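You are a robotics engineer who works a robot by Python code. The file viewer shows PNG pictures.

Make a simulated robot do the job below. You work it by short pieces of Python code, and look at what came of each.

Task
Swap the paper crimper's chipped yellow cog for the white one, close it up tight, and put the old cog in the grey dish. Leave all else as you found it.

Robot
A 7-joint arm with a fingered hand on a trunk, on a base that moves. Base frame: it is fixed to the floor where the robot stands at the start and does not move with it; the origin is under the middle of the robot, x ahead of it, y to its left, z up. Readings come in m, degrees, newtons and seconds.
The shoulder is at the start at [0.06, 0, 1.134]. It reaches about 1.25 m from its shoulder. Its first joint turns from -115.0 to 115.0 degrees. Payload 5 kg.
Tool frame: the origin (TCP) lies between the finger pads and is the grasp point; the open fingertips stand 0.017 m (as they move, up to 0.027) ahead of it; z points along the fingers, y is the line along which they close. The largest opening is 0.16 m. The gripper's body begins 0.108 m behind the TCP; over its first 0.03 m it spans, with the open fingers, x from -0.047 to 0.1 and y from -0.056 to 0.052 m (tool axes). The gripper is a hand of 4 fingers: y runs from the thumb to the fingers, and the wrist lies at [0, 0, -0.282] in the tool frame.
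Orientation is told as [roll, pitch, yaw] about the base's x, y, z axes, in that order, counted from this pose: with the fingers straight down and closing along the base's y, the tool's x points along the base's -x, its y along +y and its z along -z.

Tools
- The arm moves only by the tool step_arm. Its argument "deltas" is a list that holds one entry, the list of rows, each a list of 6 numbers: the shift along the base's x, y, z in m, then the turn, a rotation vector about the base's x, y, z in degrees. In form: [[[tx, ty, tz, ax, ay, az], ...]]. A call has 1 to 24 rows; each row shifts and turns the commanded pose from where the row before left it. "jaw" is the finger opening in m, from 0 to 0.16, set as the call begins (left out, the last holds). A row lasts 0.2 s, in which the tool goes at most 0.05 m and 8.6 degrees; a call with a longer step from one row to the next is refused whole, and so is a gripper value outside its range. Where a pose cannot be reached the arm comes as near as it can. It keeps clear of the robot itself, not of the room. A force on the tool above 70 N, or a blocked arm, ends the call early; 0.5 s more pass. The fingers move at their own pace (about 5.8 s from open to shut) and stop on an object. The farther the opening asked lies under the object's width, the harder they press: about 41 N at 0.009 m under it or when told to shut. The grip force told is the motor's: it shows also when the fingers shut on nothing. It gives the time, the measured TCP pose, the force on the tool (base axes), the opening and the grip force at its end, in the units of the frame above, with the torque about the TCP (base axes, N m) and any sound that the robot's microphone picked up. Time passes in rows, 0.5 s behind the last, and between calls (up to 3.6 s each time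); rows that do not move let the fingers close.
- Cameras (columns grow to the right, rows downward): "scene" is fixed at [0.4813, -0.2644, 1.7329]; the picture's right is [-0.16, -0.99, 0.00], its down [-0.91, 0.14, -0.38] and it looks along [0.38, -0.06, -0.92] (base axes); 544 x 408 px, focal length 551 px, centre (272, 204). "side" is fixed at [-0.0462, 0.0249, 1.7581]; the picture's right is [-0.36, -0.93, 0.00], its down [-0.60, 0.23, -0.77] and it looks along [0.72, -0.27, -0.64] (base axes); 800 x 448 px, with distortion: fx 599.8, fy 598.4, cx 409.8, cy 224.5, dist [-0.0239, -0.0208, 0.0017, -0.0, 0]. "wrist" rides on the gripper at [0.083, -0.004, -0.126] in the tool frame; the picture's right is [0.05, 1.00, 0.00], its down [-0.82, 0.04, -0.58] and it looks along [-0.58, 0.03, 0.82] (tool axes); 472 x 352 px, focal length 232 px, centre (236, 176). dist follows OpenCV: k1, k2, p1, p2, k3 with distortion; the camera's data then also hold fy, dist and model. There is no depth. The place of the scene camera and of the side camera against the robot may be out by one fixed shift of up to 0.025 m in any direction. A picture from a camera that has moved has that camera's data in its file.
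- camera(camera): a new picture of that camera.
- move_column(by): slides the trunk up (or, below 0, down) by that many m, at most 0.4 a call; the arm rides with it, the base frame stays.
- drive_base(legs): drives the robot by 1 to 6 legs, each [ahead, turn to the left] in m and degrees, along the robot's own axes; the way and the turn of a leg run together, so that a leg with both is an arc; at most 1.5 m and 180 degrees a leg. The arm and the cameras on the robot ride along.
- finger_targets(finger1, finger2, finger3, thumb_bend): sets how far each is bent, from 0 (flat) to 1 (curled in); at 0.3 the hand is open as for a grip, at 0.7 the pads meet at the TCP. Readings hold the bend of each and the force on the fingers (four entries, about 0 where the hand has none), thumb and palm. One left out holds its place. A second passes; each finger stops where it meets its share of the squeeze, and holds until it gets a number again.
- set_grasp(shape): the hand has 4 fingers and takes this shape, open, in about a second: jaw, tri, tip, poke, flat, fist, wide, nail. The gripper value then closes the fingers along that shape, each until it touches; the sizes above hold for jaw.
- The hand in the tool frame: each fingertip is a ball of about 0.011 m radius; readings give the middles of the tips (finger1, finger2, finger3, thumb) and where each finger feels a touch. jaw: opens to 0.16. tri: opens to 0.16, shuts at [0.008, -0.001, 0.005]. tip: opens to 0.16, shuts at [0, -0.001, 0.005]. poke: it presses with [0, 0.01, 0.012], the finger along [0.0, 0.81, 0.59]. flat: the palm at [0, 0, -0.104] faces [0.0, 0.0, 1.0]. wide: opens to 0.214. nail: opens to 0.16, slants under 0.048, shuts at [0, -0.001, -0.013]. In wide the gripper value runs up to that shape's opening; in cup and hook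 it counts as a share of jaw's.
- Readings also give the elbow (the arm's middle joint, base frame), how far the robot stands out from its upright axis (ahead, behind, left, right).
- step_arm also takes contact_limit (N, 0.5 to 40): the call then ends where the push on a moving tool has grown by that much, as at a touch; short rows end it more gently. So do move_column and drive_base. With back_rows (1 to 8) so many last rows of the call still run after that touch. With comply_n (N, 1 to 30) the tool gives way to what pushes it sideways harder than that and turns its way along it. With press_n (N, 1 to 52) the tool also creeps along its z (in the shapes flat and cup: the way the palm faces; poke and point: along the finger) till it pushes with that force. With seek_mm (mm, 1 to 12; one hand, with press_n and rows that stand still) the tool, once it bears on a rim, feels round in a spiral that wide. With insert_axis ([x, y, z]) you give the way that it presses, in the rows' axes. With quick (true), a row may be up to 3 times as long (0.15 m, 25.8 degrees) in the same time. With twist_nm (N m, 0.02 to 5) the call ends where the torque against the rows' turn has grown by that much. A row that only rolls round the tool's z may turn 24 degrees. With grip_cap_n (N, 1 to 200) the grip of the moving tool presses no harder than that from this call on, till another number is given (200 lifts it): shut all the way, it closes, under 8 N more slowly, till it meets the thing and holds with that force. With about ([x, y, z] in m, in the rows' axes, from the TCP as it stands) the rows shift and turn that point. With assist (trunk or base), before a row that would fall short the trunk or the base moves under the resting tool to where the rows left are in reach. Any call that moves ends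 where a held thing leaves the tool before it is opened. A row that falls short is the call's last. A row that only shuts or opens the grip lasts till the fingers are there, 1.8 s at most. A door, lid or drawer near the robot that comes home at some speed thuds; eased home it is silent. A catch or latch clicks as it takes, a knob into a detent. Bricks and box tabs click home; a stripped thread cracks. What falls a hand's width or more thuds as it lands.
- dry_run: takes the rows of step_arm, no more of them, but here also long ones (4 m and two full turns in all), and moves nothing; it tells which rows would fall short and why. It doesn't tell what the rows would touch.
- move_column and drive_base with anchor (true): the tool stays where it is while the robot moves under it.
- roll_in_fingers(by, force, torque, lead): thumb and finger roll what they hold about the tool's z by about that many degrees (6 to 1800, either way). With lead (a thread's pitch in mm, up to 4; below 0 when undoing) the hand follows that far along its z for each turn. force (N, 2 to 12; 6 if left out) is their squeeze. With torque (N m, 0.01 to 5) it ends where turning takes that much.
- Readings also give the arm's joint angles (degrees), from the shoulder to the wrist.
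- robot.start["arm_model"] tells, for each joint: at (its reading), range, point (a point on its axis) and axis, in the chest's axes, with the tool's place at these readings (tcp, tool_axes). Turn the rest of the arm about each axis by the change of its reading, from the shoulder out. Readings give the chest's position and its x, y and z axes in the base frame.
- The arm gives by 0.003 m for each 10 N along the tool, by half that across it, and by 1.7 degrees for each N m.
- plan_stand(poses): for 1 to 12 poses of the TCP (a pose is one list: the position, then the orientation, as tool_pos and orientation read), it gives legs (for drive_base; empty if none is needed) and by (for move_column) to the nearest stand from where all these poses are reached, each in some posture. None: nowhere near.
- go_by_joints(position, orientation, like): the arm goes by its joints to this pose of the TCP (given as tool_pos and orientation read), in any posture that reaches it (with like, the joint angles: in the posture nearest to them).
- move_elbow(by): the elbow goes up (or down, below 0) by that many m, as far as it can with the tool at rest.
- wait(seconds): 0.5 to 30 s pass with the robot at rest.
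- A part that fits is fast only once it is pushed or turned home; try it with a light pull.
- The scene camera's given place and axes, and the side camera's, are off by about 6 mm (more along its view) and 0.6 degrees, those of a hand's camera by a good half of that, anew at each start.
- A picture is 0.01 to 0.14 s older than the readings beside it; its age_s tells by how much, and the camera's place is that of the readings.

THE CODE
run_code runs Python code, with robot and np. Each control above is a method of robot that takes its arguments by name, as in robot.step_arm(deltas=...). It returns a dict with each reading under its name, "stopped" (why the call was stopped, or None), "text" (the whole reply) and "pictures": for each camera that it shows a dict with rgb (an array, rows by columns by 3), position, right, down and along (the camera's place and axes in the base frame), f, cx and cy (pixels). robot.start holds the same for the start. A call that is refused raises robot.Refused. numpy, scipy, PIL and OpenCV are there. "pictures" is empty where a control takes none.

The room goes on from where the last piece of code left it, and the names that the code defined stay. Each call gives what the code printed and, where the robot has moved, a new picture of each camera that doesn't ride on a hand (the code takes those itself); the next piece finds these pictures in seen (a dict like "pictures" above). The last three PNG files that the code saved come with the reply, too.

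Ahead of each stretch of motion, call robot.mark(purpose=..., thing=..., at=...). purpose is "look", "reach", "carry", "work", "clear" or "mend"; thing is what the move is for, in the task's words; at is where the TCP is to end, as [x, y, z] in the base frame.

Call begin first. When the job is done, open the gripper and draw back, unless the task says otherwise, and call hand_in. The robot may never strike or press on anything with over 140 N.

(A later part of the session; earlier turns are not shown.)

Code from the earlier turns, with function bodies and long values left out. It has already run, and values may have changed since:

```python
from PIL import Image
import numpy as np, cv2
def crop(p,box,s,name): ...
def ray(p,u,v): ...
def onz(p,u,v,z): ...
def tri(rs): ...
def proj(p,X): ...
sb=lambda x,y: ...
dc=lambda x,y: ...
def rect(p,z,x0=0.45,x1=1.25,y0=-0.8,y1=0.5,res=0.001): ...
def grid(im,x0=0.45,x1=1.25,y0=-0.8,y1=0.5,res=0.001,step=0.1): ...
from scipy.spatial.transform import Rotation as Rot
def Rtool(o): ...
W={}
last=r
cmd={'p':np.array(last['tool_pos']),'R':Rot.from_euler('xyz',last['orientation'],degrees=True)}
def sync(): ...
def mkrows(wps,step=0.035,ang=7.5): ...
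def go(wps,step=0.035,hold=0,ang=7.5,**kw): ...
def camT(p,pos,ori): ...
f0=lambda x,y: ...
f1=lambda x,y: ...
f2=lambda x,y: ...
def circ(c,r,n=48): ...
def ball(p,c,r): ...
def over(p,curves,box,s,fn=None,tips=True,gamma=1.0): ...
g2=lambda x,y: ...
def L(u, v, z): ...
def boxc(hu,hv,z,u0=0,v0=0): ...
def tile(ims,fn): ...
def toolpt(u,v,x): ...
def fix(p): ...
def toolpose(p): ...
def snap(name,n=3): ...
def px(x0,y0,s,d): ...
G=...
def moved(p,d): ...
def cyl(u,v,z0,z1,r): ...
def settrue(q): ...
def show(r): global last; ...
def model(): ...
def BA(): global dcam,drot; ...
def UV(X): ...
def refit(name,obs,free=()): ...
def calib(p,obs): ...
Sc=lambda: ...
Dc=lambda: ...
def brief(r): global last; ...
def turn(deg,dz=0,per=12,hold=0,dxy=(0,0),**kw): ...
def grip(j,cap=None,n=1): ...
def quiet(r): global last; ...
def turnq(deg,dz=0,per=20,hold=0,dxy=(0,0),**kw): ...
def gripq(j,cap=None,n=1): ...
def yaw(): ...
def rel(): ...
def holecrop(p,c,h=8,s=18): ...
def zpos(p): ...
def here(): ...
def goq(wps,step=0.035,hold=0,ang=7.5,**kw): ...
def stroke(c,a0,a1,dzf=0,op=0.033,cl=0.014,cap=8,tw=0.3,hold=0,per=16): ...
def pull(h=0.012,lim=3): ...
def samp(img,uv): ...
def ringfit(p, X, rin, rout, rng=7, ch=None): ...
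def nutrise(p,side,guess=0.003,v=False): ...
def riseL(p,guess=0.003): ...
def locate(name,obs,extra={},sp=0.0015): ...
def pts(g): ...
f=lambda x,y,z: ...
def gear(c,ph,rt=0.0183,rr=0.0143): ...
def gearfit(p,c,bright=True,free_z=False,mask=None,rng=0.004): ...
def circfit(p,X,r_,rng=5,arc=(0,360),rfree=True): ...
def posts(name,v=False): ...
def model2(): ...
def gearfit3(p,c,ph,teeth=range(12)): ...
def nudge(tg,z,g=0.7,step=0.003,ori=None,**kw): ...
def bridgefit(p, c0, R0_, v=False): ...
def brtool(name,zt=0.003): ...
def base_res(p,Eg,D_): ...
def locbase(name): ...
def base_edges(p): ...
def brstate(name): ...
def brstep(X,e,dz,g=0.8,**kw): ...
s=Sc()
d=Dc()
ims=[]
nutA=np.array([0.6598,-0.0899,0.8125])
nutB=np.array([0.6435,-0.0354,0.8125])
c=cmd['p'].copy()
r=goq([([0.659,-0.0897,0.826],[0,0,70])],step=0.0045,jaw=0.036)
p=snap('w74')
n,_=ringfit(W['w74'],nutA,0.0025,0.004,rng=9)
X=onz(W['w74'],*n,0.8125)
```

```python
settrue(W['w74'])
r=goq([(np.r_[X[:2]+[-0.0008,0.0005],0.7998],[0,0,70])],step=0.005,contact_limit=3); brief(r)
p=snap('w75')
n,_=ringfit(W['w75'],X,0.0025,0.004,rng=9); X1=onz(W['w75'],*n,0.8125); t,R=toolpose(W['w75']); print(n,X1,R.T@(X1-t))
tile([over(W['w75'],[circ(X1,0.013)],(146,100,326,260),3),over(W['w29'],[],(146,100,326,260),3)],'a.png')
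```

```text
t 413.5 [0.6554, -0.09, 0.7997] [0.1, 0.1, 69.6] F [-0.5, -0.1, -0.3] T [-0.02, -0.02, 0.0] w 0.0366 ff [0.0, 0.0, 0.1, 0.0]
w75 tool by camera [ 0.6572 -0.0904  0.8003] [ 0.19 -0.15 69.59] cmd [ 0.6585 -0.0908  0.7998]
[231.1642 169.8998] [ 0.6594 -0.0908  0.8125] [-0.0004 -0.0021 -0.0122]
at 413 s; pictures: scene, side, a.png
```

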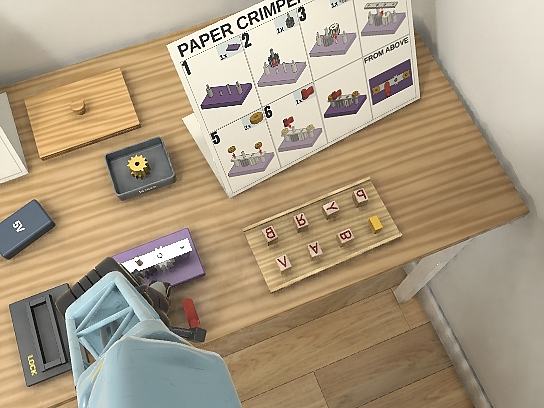

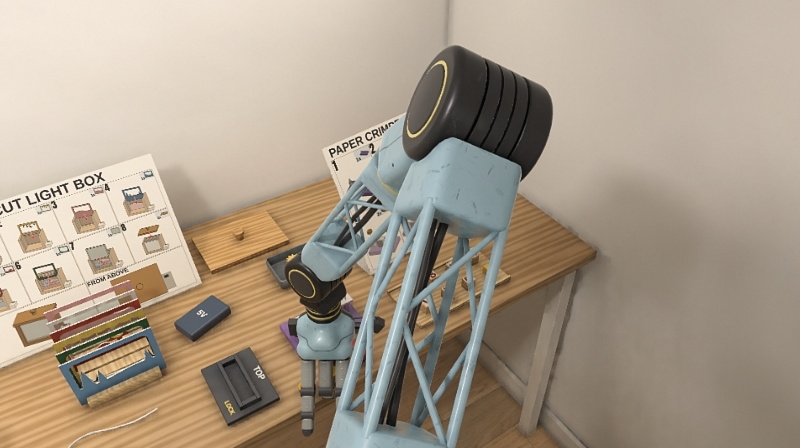

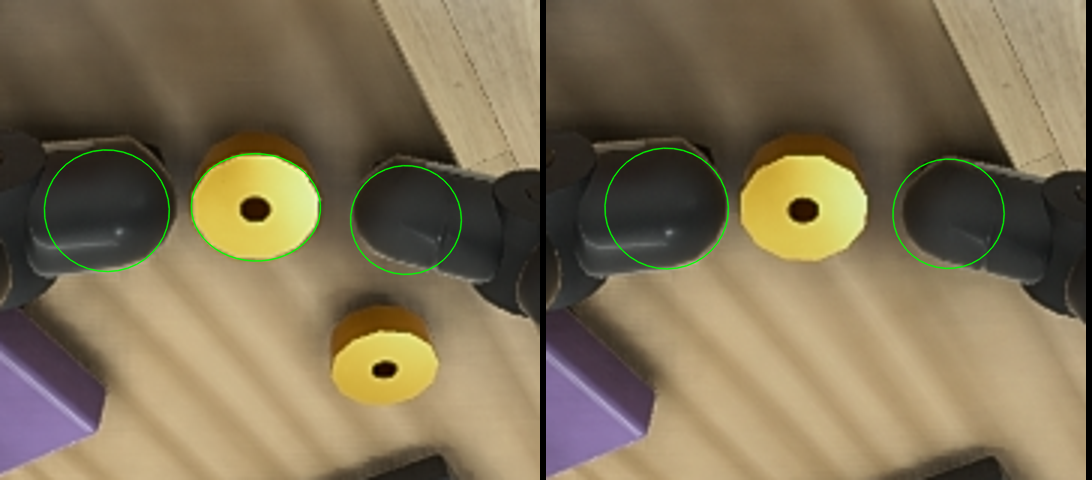

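```python
grip(0.014,8); here()
SR=L(-G['un'],0,0)
robot.mark(purpose='carry',thing='thumb nut',at=[float(SR[0]),float(SR[1]),0.857])
c=cmd['p'].copy()
r=goq([(c+[0,0,0.022],None)],step=0.008); brief(r)
p=snap('w76')
t,R=toolpose(W['w76']); n,_=ringfit(W['w76'],t+R@[0,-0.0013,-0.0122],0.0025,0.004,rng=9); print(n)
tile([over(W['w76'],[],(146,100,326,260),3),over(W['w27'],[],(146,100,326,260),3)],'a.png')
ok=last['gripper_width']>0.018 and np.hypot(n[0]-233,n[1]-170.5)<4
print(ok)
if ok:
    y52=G['a']-90+52
    r=goq([([0.664,-0.092,0.865],[0,0,62]),([0.695,-0.108,0.903],[0,0,35]),([0.76,-0.142,0.908],[0,0,-5]),(np.r_[SR[:2],0.900],[0,0,y52+2]),(np.r_[SR[:2],0.880],[0,0,y52],0.01)],step=0.025); brief(r)
    p=snap('w77'); q=locbase('w77')
    tile([over(q,model(),(0,0,472,352),2)],'b.png')
```

```text
t 414.6 [0.6557, -0.0902, 0.7996] [0.1, 0.0, 69.7] F [0.4, -0.3, -1.6] T [-0.02, 0.0, -0.01] w 0.0224 ff [0.0, 4.9, 0.0, 4.9] mean force: [0.12, -0.05, 0.24] touch: [-, [-0.0002, 0.0124, -0.0122], -, [0.0001, -0.0139, -0.0125]]
t 415.7 [0.6561, -0.0911, 0.8212] [0.1, 0.0, 69.7] F [0.3, -0.4, 0.0] T [0.0, 0.01, 0.01] w 0.0209 ff [0.1, 6.2, 0.1, 6.1] touch: [-, [0.0, 0.0125, -0.0119], -, [-0.0001, -0.0124, -0.0115]]
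w76 tool by camera [ 0.657  -0.0903  0.821 ] [ 0.15  0.02 69.62] cmd [ 0.6566 -0.0899  0.8224]
[233.3822 169.9652]
True
t 419.6 [0.7909, -0.1589, 0.8775] [-0.1, 0.2, -24.0] F [0.1, 0.9, -0.5] T [0.0, 0.0, -0.01] w 0.0208 ff [0.0, 6.3, 0.1, 6.1] touch: [-, [0.0003, 0.0126, -0.0125], -, [-0.0002, -0.0128, -0.0118]]
w77 tool by camera [ 0.7902 -0.1588  0.8789] [ -0.09   0.12 -24.09] cmd [ 0.79   -0.1572  0.88  ]
w77 uvz [-0.0564  0.0009  0.8796] yaw -24.72 shift [0.0012 0.001  0.0006] n [10 22 33 27] cost 42.4
at 420 s; pictures: scene, side, a.png, b.png
```

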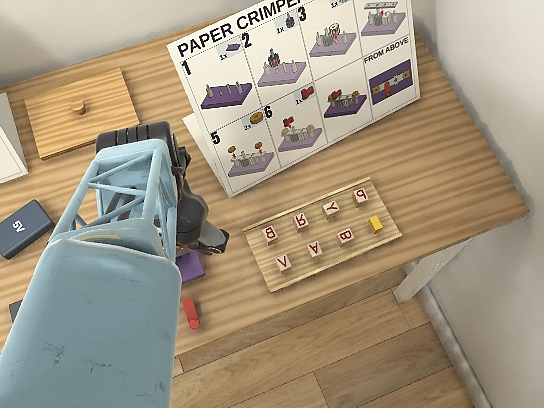

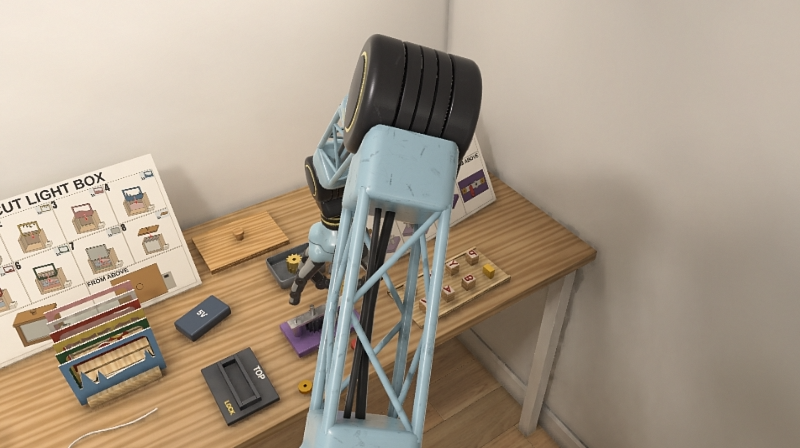

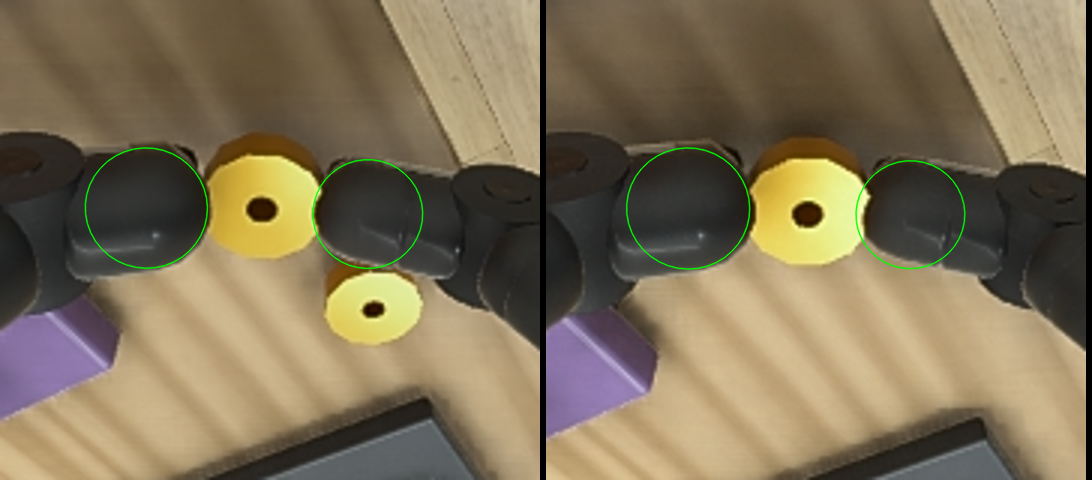

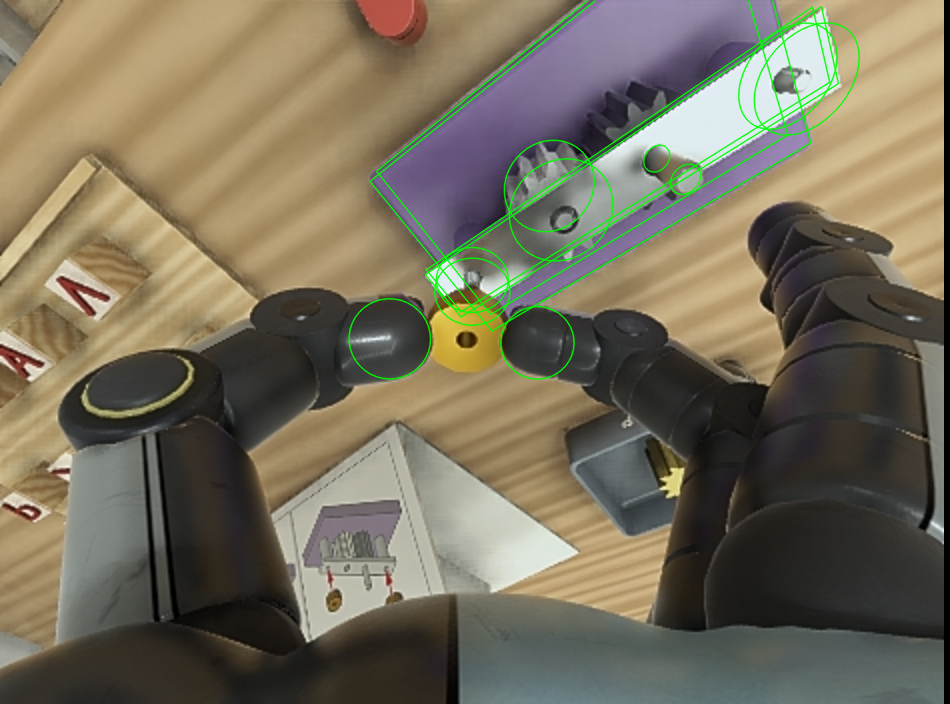

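```python
def nuttool(q,zt=-0.0122):
    t,R=toolpose(q); n,_=ringfit(q,t+R@[0,-0.0013,zt],0.0025,0.004,rng=9)
    o,d=ray(q,*n); o=R.T@(o-t); d=R.T@d
    return o+d*(zt-o[2])/d[2],n
nt,n=nuttool(q); t,R=toolpose(q); print(nt,n,'nut uv',UV(t+R@nt), 'tool',UV(t))
stud=lambda s:cyl(s*G['un'],0,G['zb']+0.0013,G['zt']+0.0013,0.0028)
def nutc(q,nt):
    t,R=toolpose(q); return [t+circ(nt,0.013)@R.T,t+circ(nt+[0,0,0.0115],0.013)@R.T,t+circ(nt,0.00325)@R.T]
tile([over(q,stud(-1)+nutc(q,nt)+[circ(L(-G['up'],0,G['zb']+0.0013),0.005)],(195,90,305,195),8),over(q,[],(195,90,305,195),8,tips=False)],'a.png')
print('stud tip by pixel')
```

```text
[-0.0004 -0.0008 -0.0122] [233.3792 169.9445] nut uv [-0.0573  0.0007  0.8918] tool [-0.0564  0.0009  0.8796]
stud tip by pixel
at 420 s; pictures: a.png
```

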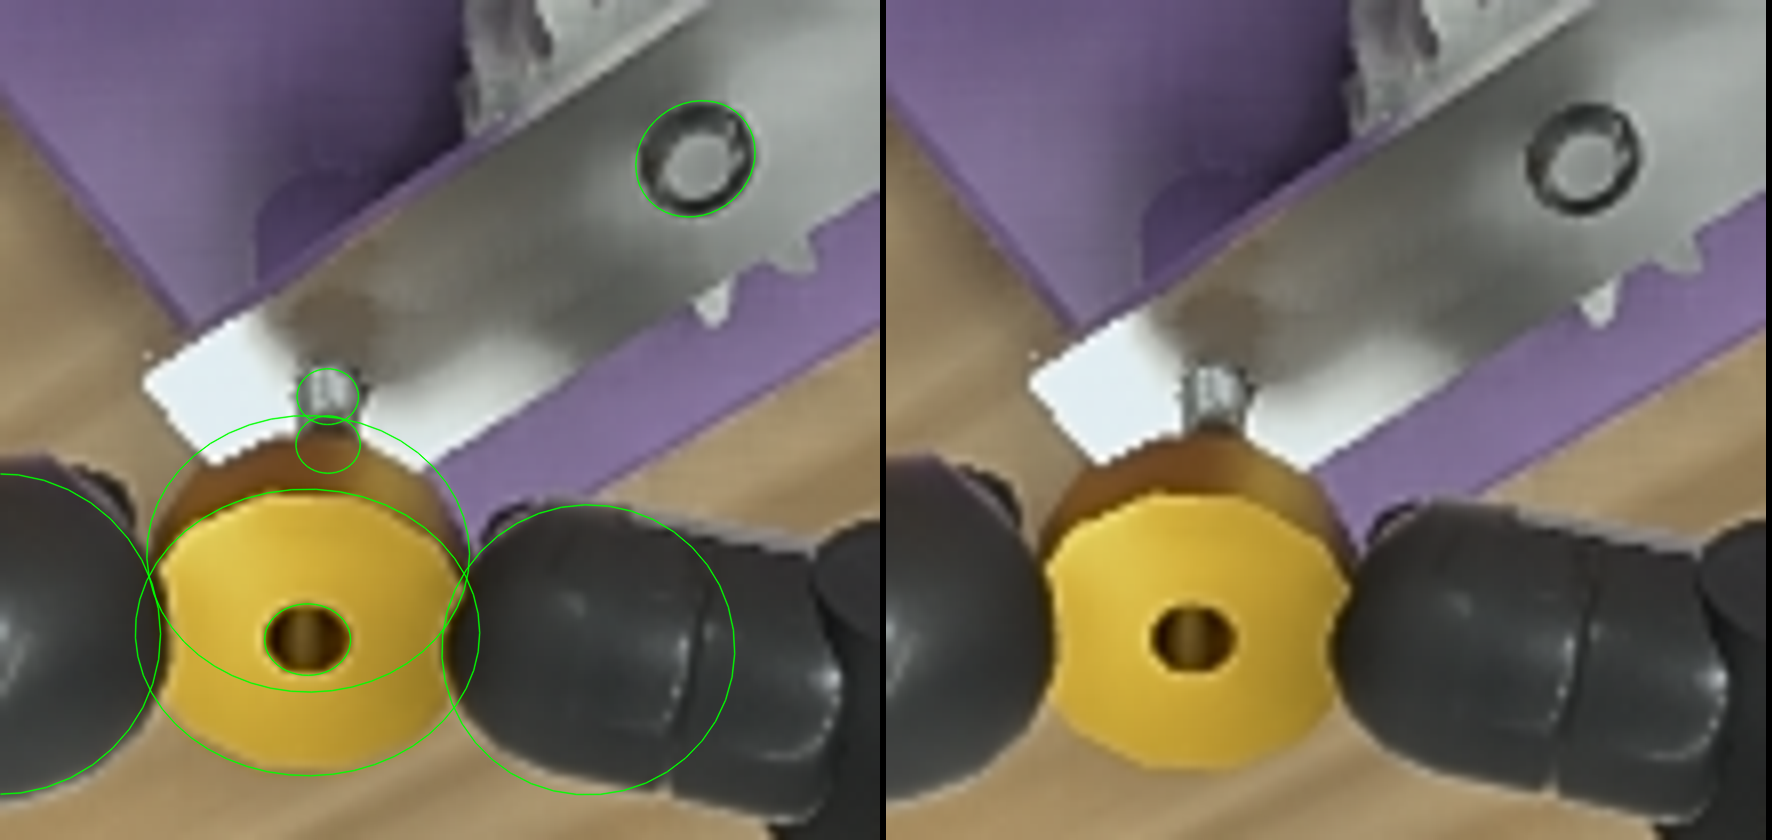

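```python
def tgt(q,S):
    t,R=toolpose(q); return S-R@(nt+[0,0,0.0118])
nudge(tgt(q,SR),0.8715,g=0.8,ori=[0,0,y52]); snap('w78'); q=locbase('w78'); print('err',(tgt(q,SR)-cmd['p'])[:2])
nudge(tgt(q,SR),0.8668,g=0.7,ori=None); snap('w79'); q=locbase('w79'); print('err',(tgt(q,SR)-cmd['p'])[:2])
tile([over(q,stud(-1)+nutc(q,nt)+[circ(L(-G['up'],0,G['zb']+0.0013),0.005)],(195,90,305,195),8),over(q,[],(195,90,305,195),8,tips=False)],'a.png')
```

```text
t 420.6 [0.7904, -0.1569, 0.8703] [-0.1, 0.1, -24.0] F [-0.4, 0.6, 0.1] T [-0.02, 0.04, 0.02] w 0.0208 ff [0.0, 6.3, 0.0, 6.0] touch: [-, [0.0003, 0.0119, -0.0118], -, [-0.0009, -0.0129, -0.0121]]
w78 tool by camera [ 0.7883 -0.155   0.8721] [ -0.12   0.13 -23.94] cmd [ 0.7903 -0.1568  0.8715]
w78 uvz [-0.0546 -0.0005  0.8732] yaw -24.66 shift [ 0.0014 -0.0012  0.001 ] n [11 20 30 28] cost 8.6
err [0.0005 0.0008]
t 421.6 [0.7893, -0.1563, 0.8641] [-0.1, 0.2, -24.0] F [0.6, -0.2, -0.3] T [0.02, -0.02, 0.01] w 0.0205 ff [0.0, 6.3, 0.0, 6.0] touch: [-, [-0.0005, 0.0114, -0.0114], -, [-0.0001, -0.0141, -0.0111]]
w79 tool by camera [ 0.7889 -0.157   0.8655] [ -0.12   0.08 -23.99] cmd [ 0.7899 -0.1566  0.8668]
w79 uvz [-0.0539 -0.0005  0.8668] yaw -24.61 shift [0.0006 0.0012 0.0012] n [10 21 28 28] cost 7.0
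err [0.0007 0.0001]
at 422 s; pictures: scene, side, a.png
```

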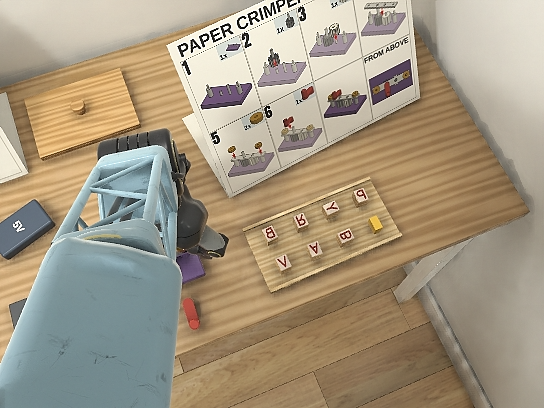

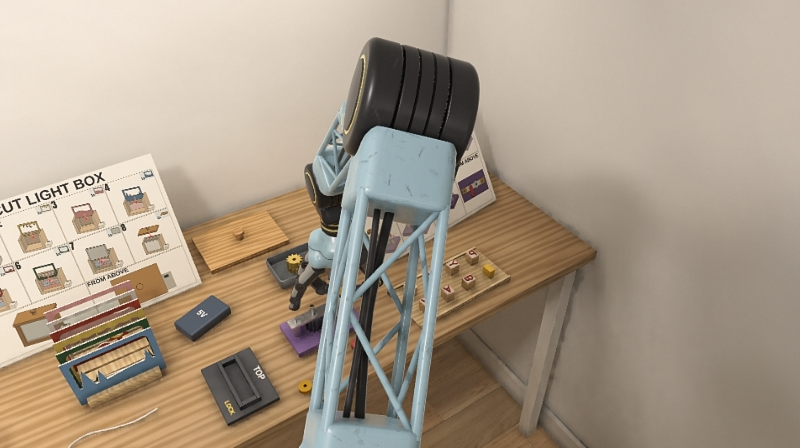

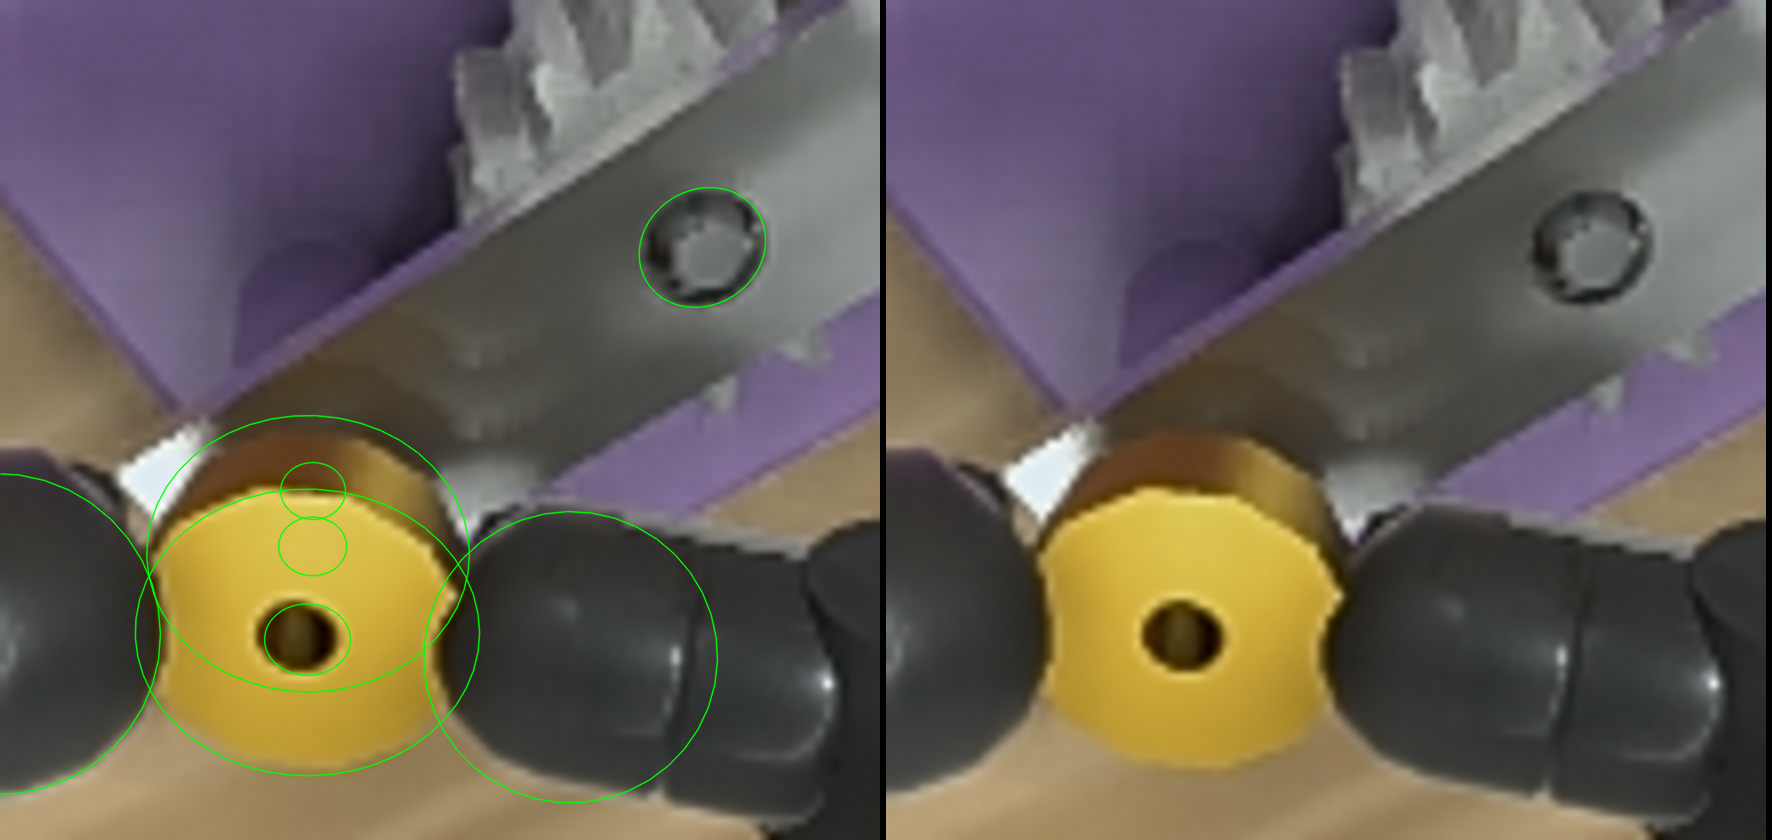

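```python
snap('w79'); q=locbase('w79'); nt,n=nuttool(q); e=(tgt(q,SR)-cmd['p'])[:2]; print(nt,e)
c=cmd['p'].copy()
r=goq([(np.r_[c[:2]+0.85*e,0.8650],None),(np.r_[c[:2]+0.85*e,0.8570],None)],step=0.0012,contact_limit=2.5); brief(r)
snap('w80'); q=locbase('w80'); nt2,n=nuttool(q); print(nt2,'err',(tgt(q,SR)-cmd['p'])[:2], 'rise',nutrise(q,-1,0.005))
tile([over(q,stud(-1)+nutc(q,nt)+[circ(L(-G['up'],0,G['zb']+0.0013),0.005)],(195,90,305,195),8),over(q,[],(195,90,305,195),8,tips=False)],'a.png')
```

```text
w79 tool by camera [ 0.7889 -0.157   0.8655] [ -0.12   0.08 -23.99] cmd [ 0.7894 -0.1564  0.8668]
w79 uvz [-0.0538 -0.0005  0.8668] yaw -24.61 shift [0.0006 0.0013 0.0012] n [10 21 28 28] cost 7.4
[-0.0002 -0.0016 -0.0122] [0.0012 0.0008]
t 423.2 [0.7905, -0.1575, 0.8621] [-0.1, 0.2, -24.0] F [-0.3, -0.8, 0.1] T [0.0, -0.01, -0.01] w 0.02 ff [0.0, 5.5, 0.0, 6.3] touch: [-, [-0.0002, 0.0109, -0.0119], -, [0.0, -0.0135, -0.011]] stopped in row 5: the force on the tool changed by as much as was asked; the commanded pose now lies on the row's line, as far along as the tool got
t 423.2 [0.7905, -0.1575, 0.8621] [-0.1, 0.2, -24.0] F [-0.3, -0.8, 0.1] T [0.0, -0.01, -0.01] w 0.02 ff [0.0, 5.5, 0.0, 6.3] touch: [-, [-0.0002, 0.0109, -0.0119], -, [0.0, -0.0135, -0.011]] stopped in row 5: the force on the tool changed by as much as was asked; the commanded pose now lies on the row's line, as far along as the tool got
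w80 tool by camera [ 0.7899 -0.1558  0.8612] [ -0.09   0.12 -23.86] cmd [ 0.7905 -0.1575  0.8621]
w80 uvz [-0.0537  0.0003  0.8632] yaw -24.66 shift [0.0005 0.0007 0.0019] n [10 22 28 27] cost 7.9
[ 0.     -0.0012 -0.0122] err [0.0004 0.0004] rise 0.008421635523046866
at 423 s; pictures: scene, side, a.png
```

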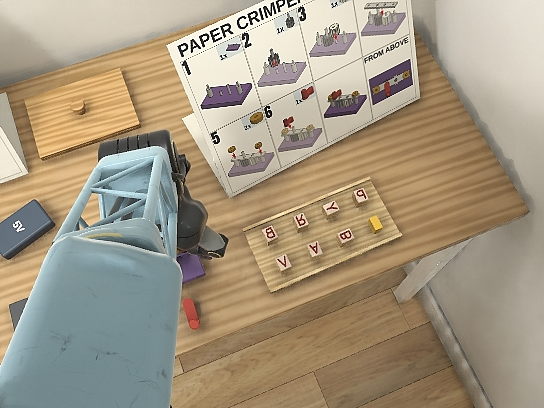

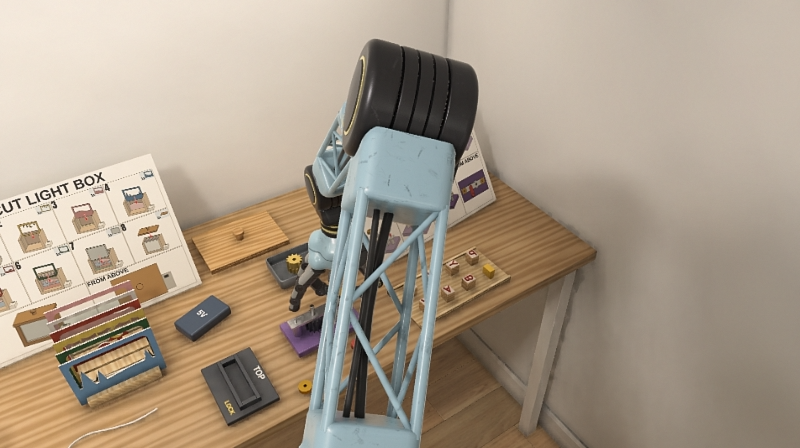

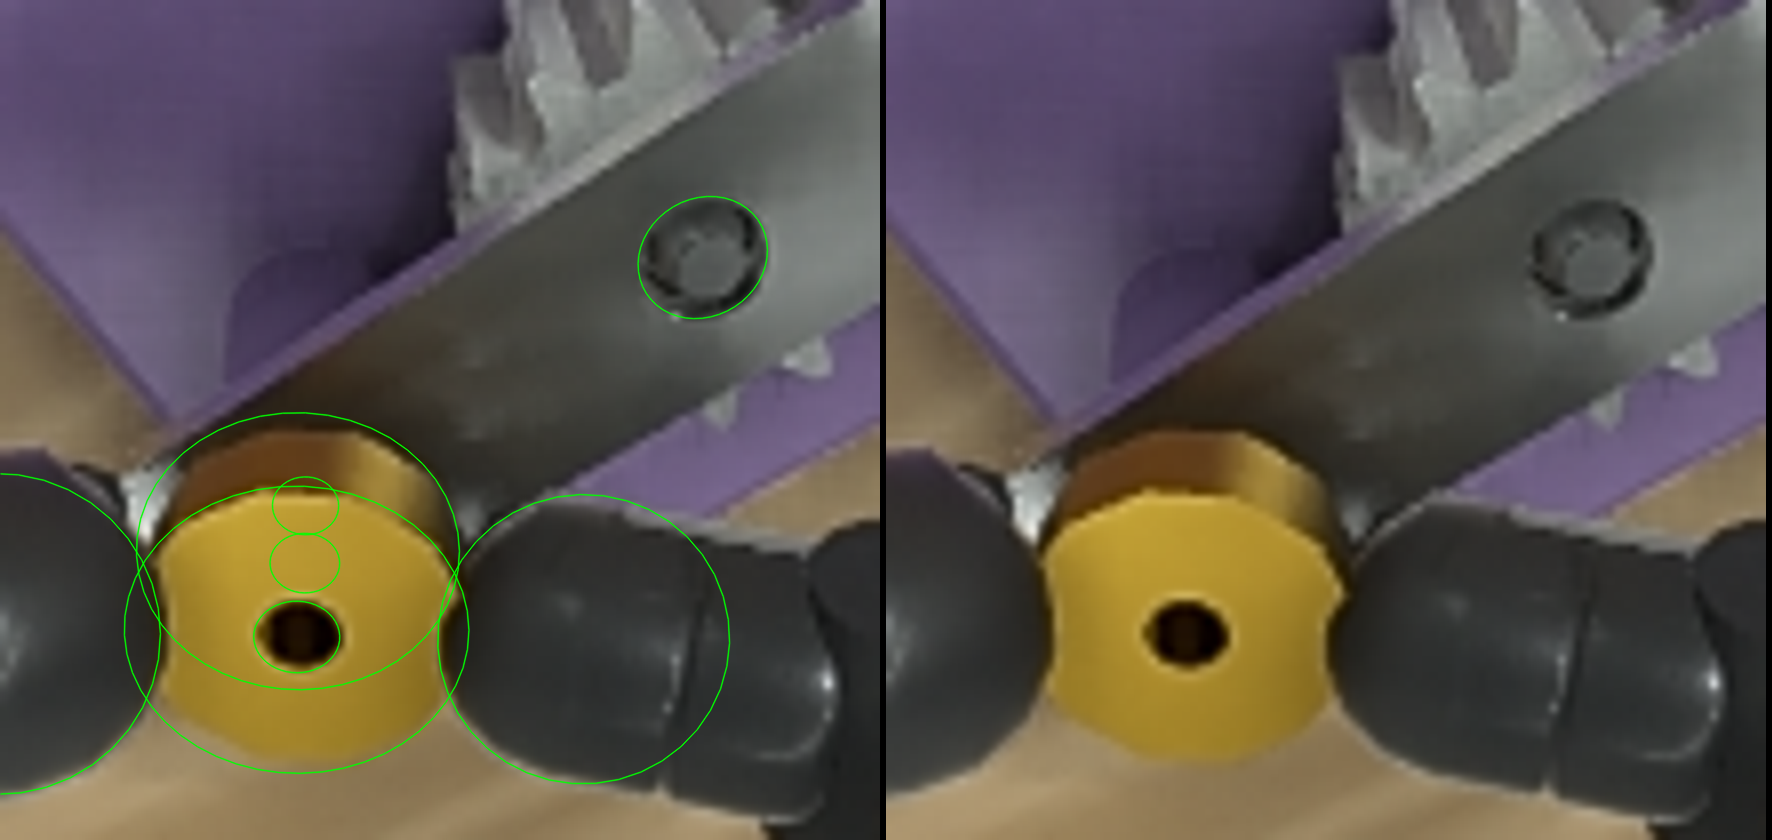

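```python
c=cmd['p'].copy()
r=goq([(np.r_[c[:2]+[0.0002,0.0002],0.8570],None)],step=0.001,contact_limit=3.5,hold=2); brief(r)
snap('w81'); q=locbase('w81'); nt2,n=nuttool(q); print(nt2,'err',(tgt(q,SR)-cmd['p'])[:2], 'rise',nutrise(q,-1,0.005))
tile([over(q,stud(-1)+nutc(q,nt)+[circ(L(-G['up'],0,G['zb']+0.0013),0.005)],(195,90,305,195),8),over(q,[],(195,90,305,195),8,tips=False)],'a.png')
```

```text
t 425.5 [0.7893, -0.1558, 0.856] [-0.1, 0.1, -24.0] F [-1.6, -0.3, 1.0] T [-0.06, 0.01, -0.03] w 0.0205 ff [0.0, 6.0, 0.1, 7.0] mean force: [-2.89, -0.34, 1.04] touch: [-, [-0.0003, 0.0111, -0.0118], -, [-0.0005, -0.0137, -0.0123]] stopped in row 9: the force on the tool changed by as much as was asked; the commanded pose now lies on the row's line, as far along as the tool got
t 425.5 [0.7893, -0.1558, 0.856] [-0.1, 0.1, -24.0] F [-1.6, -0.3, 1.0] T [-0.06, 0.01, -0.03] w 0.0205 ff [0.0, 6.0, 0.1, 7.0] mean force: [-2.89, -0.34, 1.04] touch: [-, [-0.0003, 0.0111, -0.0118], -, [-0.0005, -0.0137, -0.0123]] stopped in row 9: the force on the tool changed by as much as was asked; the commanded pose now lies on the row's line, as far along as the tool got
w81 tool by camera [ 0.7897 -0.1562  0.8571] [ -0.19   0.08 -23.9 ] cmd [ 0.7893 -0.1558  0.856 ]
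w81 uvz [-0.0538  0.0003  0.8585] yaw -24.68 shift [0.0006 0.0009 0.0014] n [10 21 23 27] cost 7.8
[ 0.0004 -0.0011 -0.0122] err [0.0004 0.0006] rise 0.003489840456150861
at 426 s; pictures: scene, side, a.png
```

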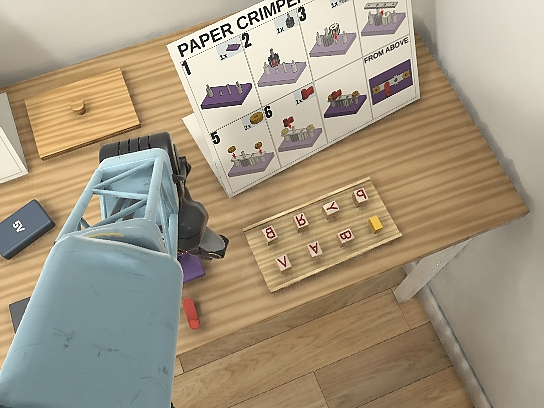

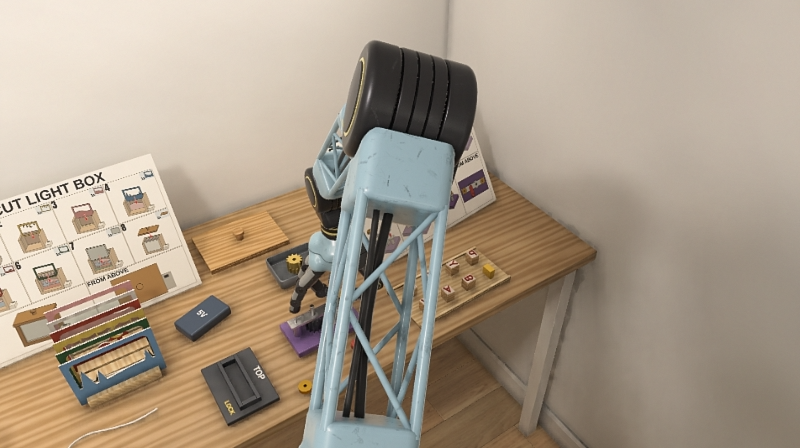

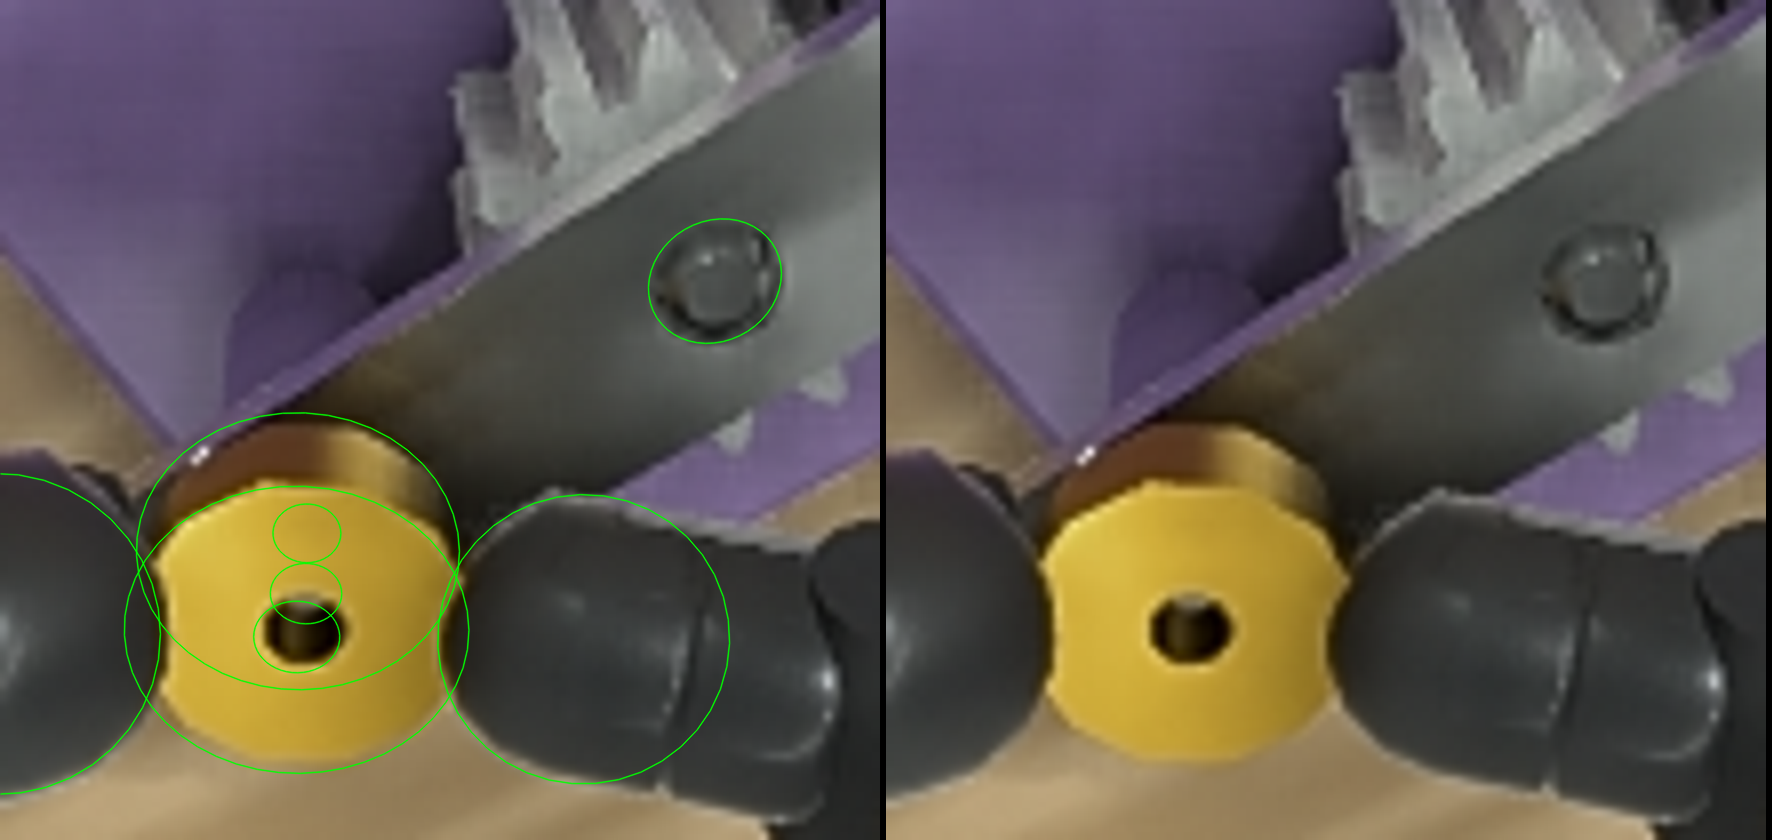

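```python
robot.mark(purpose='work',thing='thumb nut',at=[float(SR[0]),float(SR[1]),0.854])
here(); t,R=toolpose(q)
off=R@np.array([0,-0.001,0]); off2=Rot.from_euler('z',-118,degrees=True).apply(off)
dxy=(off-off2)[:2]+[-0.0004,0]
print(dxy)
r=turn(-118,dz=-0.0012,per=10,dxy=dxy,twist_nm=0.2,hold=2)
snap('w82'); print('rise',nutrise(W['w82'],-1,0.003,v=True), 'w25',)
tile([over(W['w82'],[],(146,100,326,260),4,tips=False),over(W['w25'],[],(146,100,326,260),4,tips=False)],'a.png')
```

```text
[-0.0002 -0.0017]
t 428.4 [0.7903, -0.1576, 0.8566] [-0.2, 0.1, -142.1] F [-0.4, 0.8, 1.2] T [0.02, 0.04, 0.0] w 0.0205 ff [0.1, 7.1, 0.0, 7.6] mean force: [1.13, 0.88, 1.63] touch: [-, [-0.0001, 0.0116, -0.0121], -, [-0.0004, -0.0135, -0.0116]]
w82 tool by camera [ 0.7902 -0.1571  0.8569] [  -0.25   -0.04 -142.1 ] cmd [ 0.7893 -0.1572  0.8558]
h [178.6099 132.6388] n [233.7405 169.2038] shift [ 0.0007 -0.0003  0.    ] miss [ 0.0001 -0.0001]
rise 0.0026500296759091047 w25
at 428 s; pictures: scene, side, a.png
```

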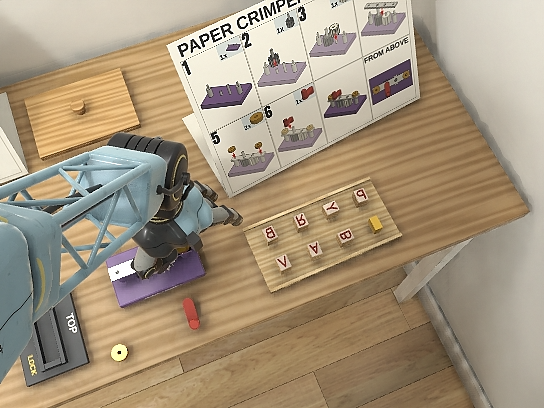

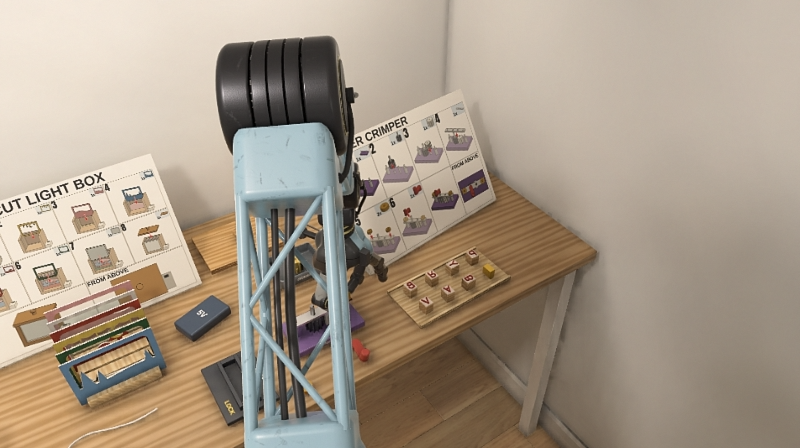

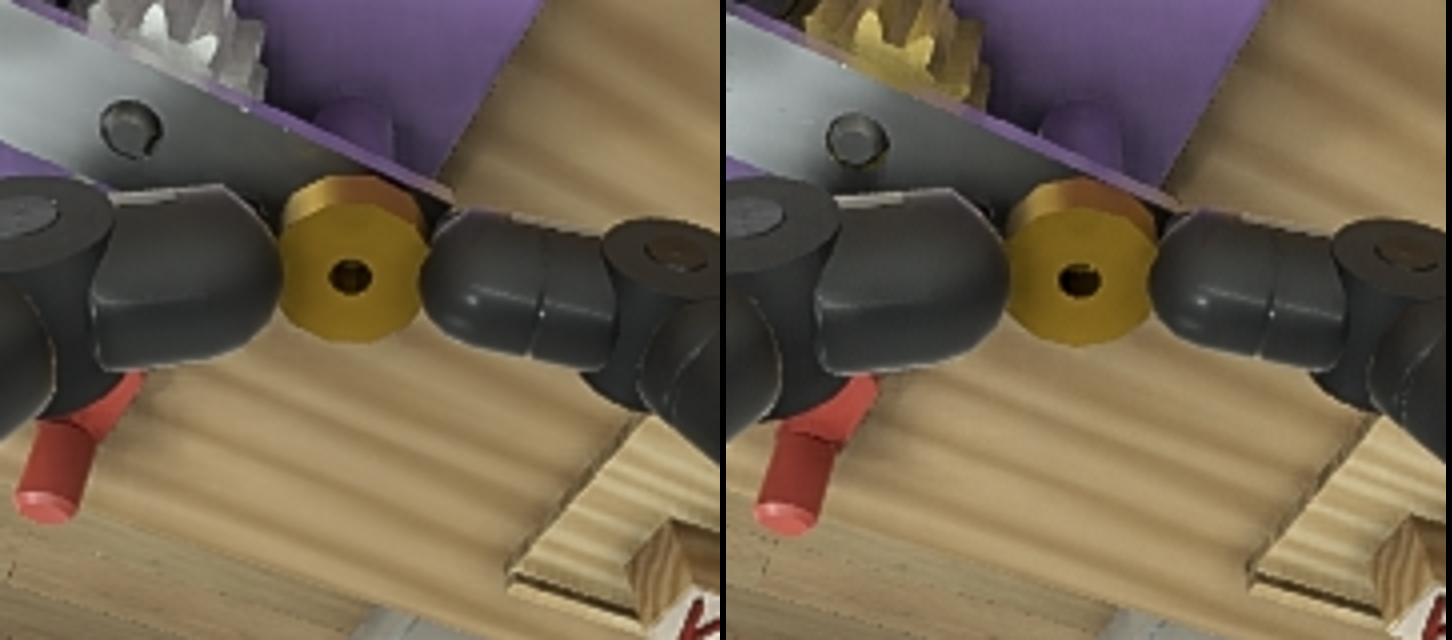

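```python
print('ref w25',nutrise(W['w25'],-1,0.003))
tot=118
for i in range(3):
    z=0.8562-0.00033*i
    r=stroke(np.r_[SR[:2]+[0.0003,0],z],52,-66,dzf=-0.0008,tw=0.15,hold=0)
    snap('s',2); tot+=52-rel(); print('   total',round(tot),'rise',round(nutrise(W['s'],-1,0.002),5))
    if r['stopped']: break
tile([over(W['s'],[],(146,100,326,260),4,tips=False),over(W['w82'],[],(146,100,326,260),4,tips=False)],'a.png')
```

```text
ref w25 0.0021560853640656408
t 435.4 [0.7894, -0.1594, 0.8551] [-0.3, -0.1, -142.9] F [-2.6, -2.5, 3.5] T [0.03, -0.02, 0.07] w 0.0209 ff [0.1, 6.8, 0.0, 7.0] touch: [-, [-0.0009, 0.0119, -0.0116], -, [0.0007, -0.0141, -0.0146]]
s tool by camera [ 0.7903 -0.1564  0.855 ] [  -0.13   -0.09 -142.98] cmd [ 0.7904 -0.1572  0.8554]
   total 236 rise 0.0023
t 443.2 [0.791, -0.1589, 0.8544] [-0.3, 0.1, -142.3] F [-4.4, -2.0, 1.5] T [0.05, -0.02, -0.02] w 0.0208 ff [0.1, 6.6, 0.0, 6.9] touch: [-, [-0.0012, 0.0109, -0.0115], -, [0.0018, -0.0143, -0.0141]]
s tool by camera [ 0.79   -0.1571  0.8548] [  -0.38    0.12 -142.19] cmd [ 0.79   -0.1574  0.8551]
   total 354 rise 0.00234
t 451.1 [0.7914, -0.1575, 0.8528] [-0.2, 0.2, -142.0] F [-1.7, -2.3, 2.2] T [0.0, 0.0, 0.01] w 0.0207 ff [0.0, 7.0, 0.0, 6.1] touch: [-, [-0.0009, 0.0118, -0.0121], -, [0.0018, -0.0137, -0.0143]]
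s tool by camera [ 0.7912 -0.1555  0.8536] [  -0.15    0.15 -141.97] cmd [ 0.7906 -0.1576  0.8547]
   total 472 rise 0.00179
at 451 s; pictures: scene, side, a.png
```

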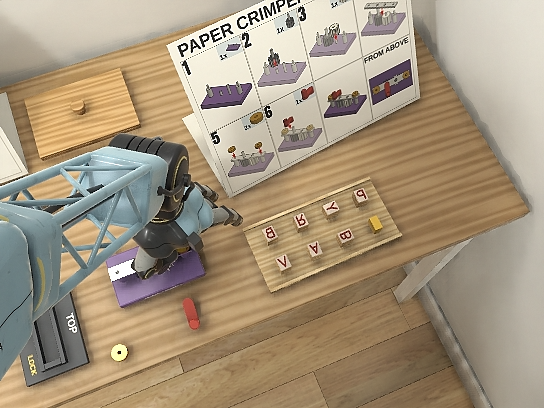

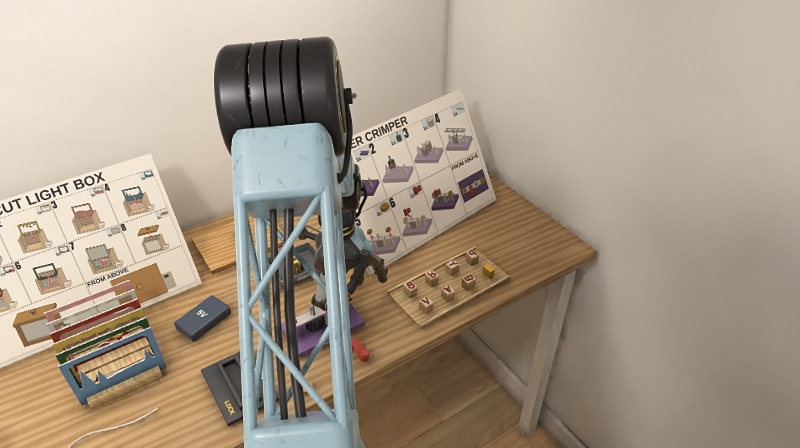

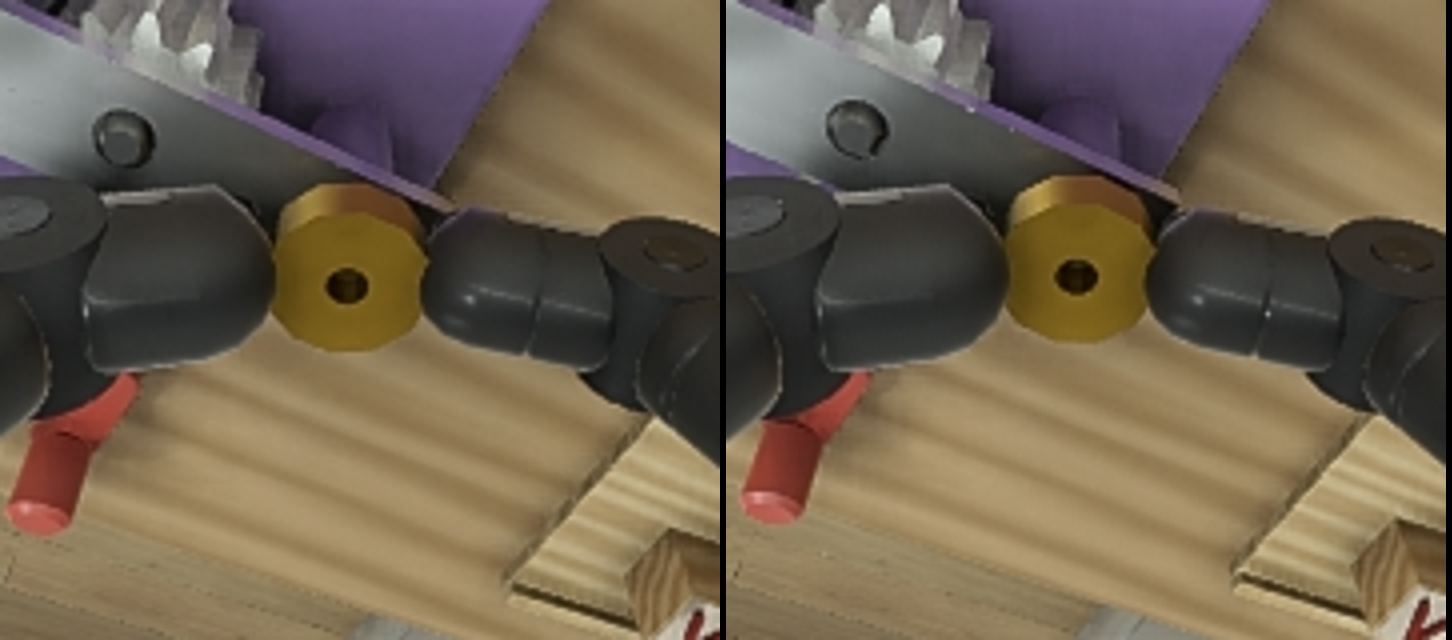

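```python
def stroke2(c,a0,a1,dzf=0,dxy=(0,0),op=0.033,cl=0.014,cap=8,tw=0.12,hold=0,per=16):
    gripq(op); here(); d=np.array(c)-cmd['p']; d[:2]*=0.6
    r=turnq(a0-rel(),dz=d[2],dxy=d[:2])
    if r['stopped']: return r
    gripq(cl,cap)
    return turn(a1-a0,dz=dzf,dxy=dxy,per=per,twist_nm=tw,hold=hold)
for i in range(5):
    z=max(0.8555-0.00033*i,0.8545)
    r=stroke2(np.r_[SR[:2]+[0.0002,0],z],52,-66,dzf=-0.0003,dxy=(-0.0005,-0.0007),tw=0.12)
    snap('s',2); tot+=52-rel(); print('   total',round(tot),'rise',round(nutrise(W['s'],-1,0.001),5))
    if r['stopped']: break
tile([over(W['s'],[],(146,100,326,260),4,tips=False),over(W['w82'],[],(146,100,326,260),4,tips=False)],'a.png')
```

```text
t 458.2 [0.7896, -0.158, 0.8546] [-0.1, 0.3, -142.6] F [-0.6, -0.4, 2.0] T [0.0, -0.04, -0.01] w 0.0204 ff [0.2, 6.8, 0.0, 6.8] touch: [-, [-0.0001, 0.0112, -0.0116], -, [0.0025, -0.0141, -0.0116]]
s tool by camera [ 0.7902 -0.1578  0.8563] [  -0.18    0.21 -142.54] cmd [ 0.7899 -0.1571  0.8552]
   total 590 rise 0.00157
t 465.5 [0.7881, -0.1603, 0.8539] [-0.4, 0.1, -142.8] F [-3.2, 1.3, -0.1] T [0.06, 0.01, 0.03] w 0.02 ff [0.0, 5.0, 0.0, 9.1] touch: [-, [0.0011, 0.0109, -0.0127], -, [0.0006, -0.0145, -0.0126]]
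s tool by camera [ 0.7885 -0.1584  0.8554] [  -0.41    0.01 -142.85] cmd [ 0.7896 -0.1579  0.8549]
   total 708 rise 0.0013
t 472.8 [0.7894, -0.1598, 0.8538] [-0.1, 0.2, -142.7] F [0.3, 3.1, -0.7] T [0.02, -0.01, 0.04] w 0.02 ff [0.0, 5.8, 0.0, 7.7] touch: [-, [0.0, 0.0111, -0.0118], -, [0.0007, -0.0132, -0.0118]]
s tool by camera [ 0.7891 -0.1581  0.8556] [  -0.05    0.14 -142.69] cmd [ 0.7895 -0.1585  0.8545]
   total 826 rise 0.00107
t 480.1 [0.7883, -0.1594, 0.8536] [-0.3, 0.2, -142.5] F [-1.0, 3.8, -0.1] T [-0.01, 0.01, 0.03] w 0.021 ff [0.0, 4.7, 0.1, 7.8] touch: [-, [0.0005, 0.0121, -0.0121], -, [0.0008, -0.0134, -0.0129]]
s tool by camera [ 0.7883 -0.1572  0.8536] [  -0.37    0.11 -142.56] cmd [ 0.789  -0.1584  0.8542]
   total 944 rise -0.00054
t 487.5 [0.787, -0.1596, 0.8534] [-0.4, 0.2, -143.0] F [-6.2, 1.5, -1.4] T [-0.01, -0.04, 0.03] w 0.0203 ff [0.0, 3.7, 0.1, 8.8] touch: [-, [0.0015, 0.0118, -0.012], -, [0.0026, -0.0124, -0.0121]]
s tool by camera [ 0.787  -0.1576  0.8536] [  -0.51    0.14 -142.99] cmd [ 0.7891 -0.158   0.8542]
   total 1062 rise -0.00203
at 487 s; pictures: scene, side, a.png
```

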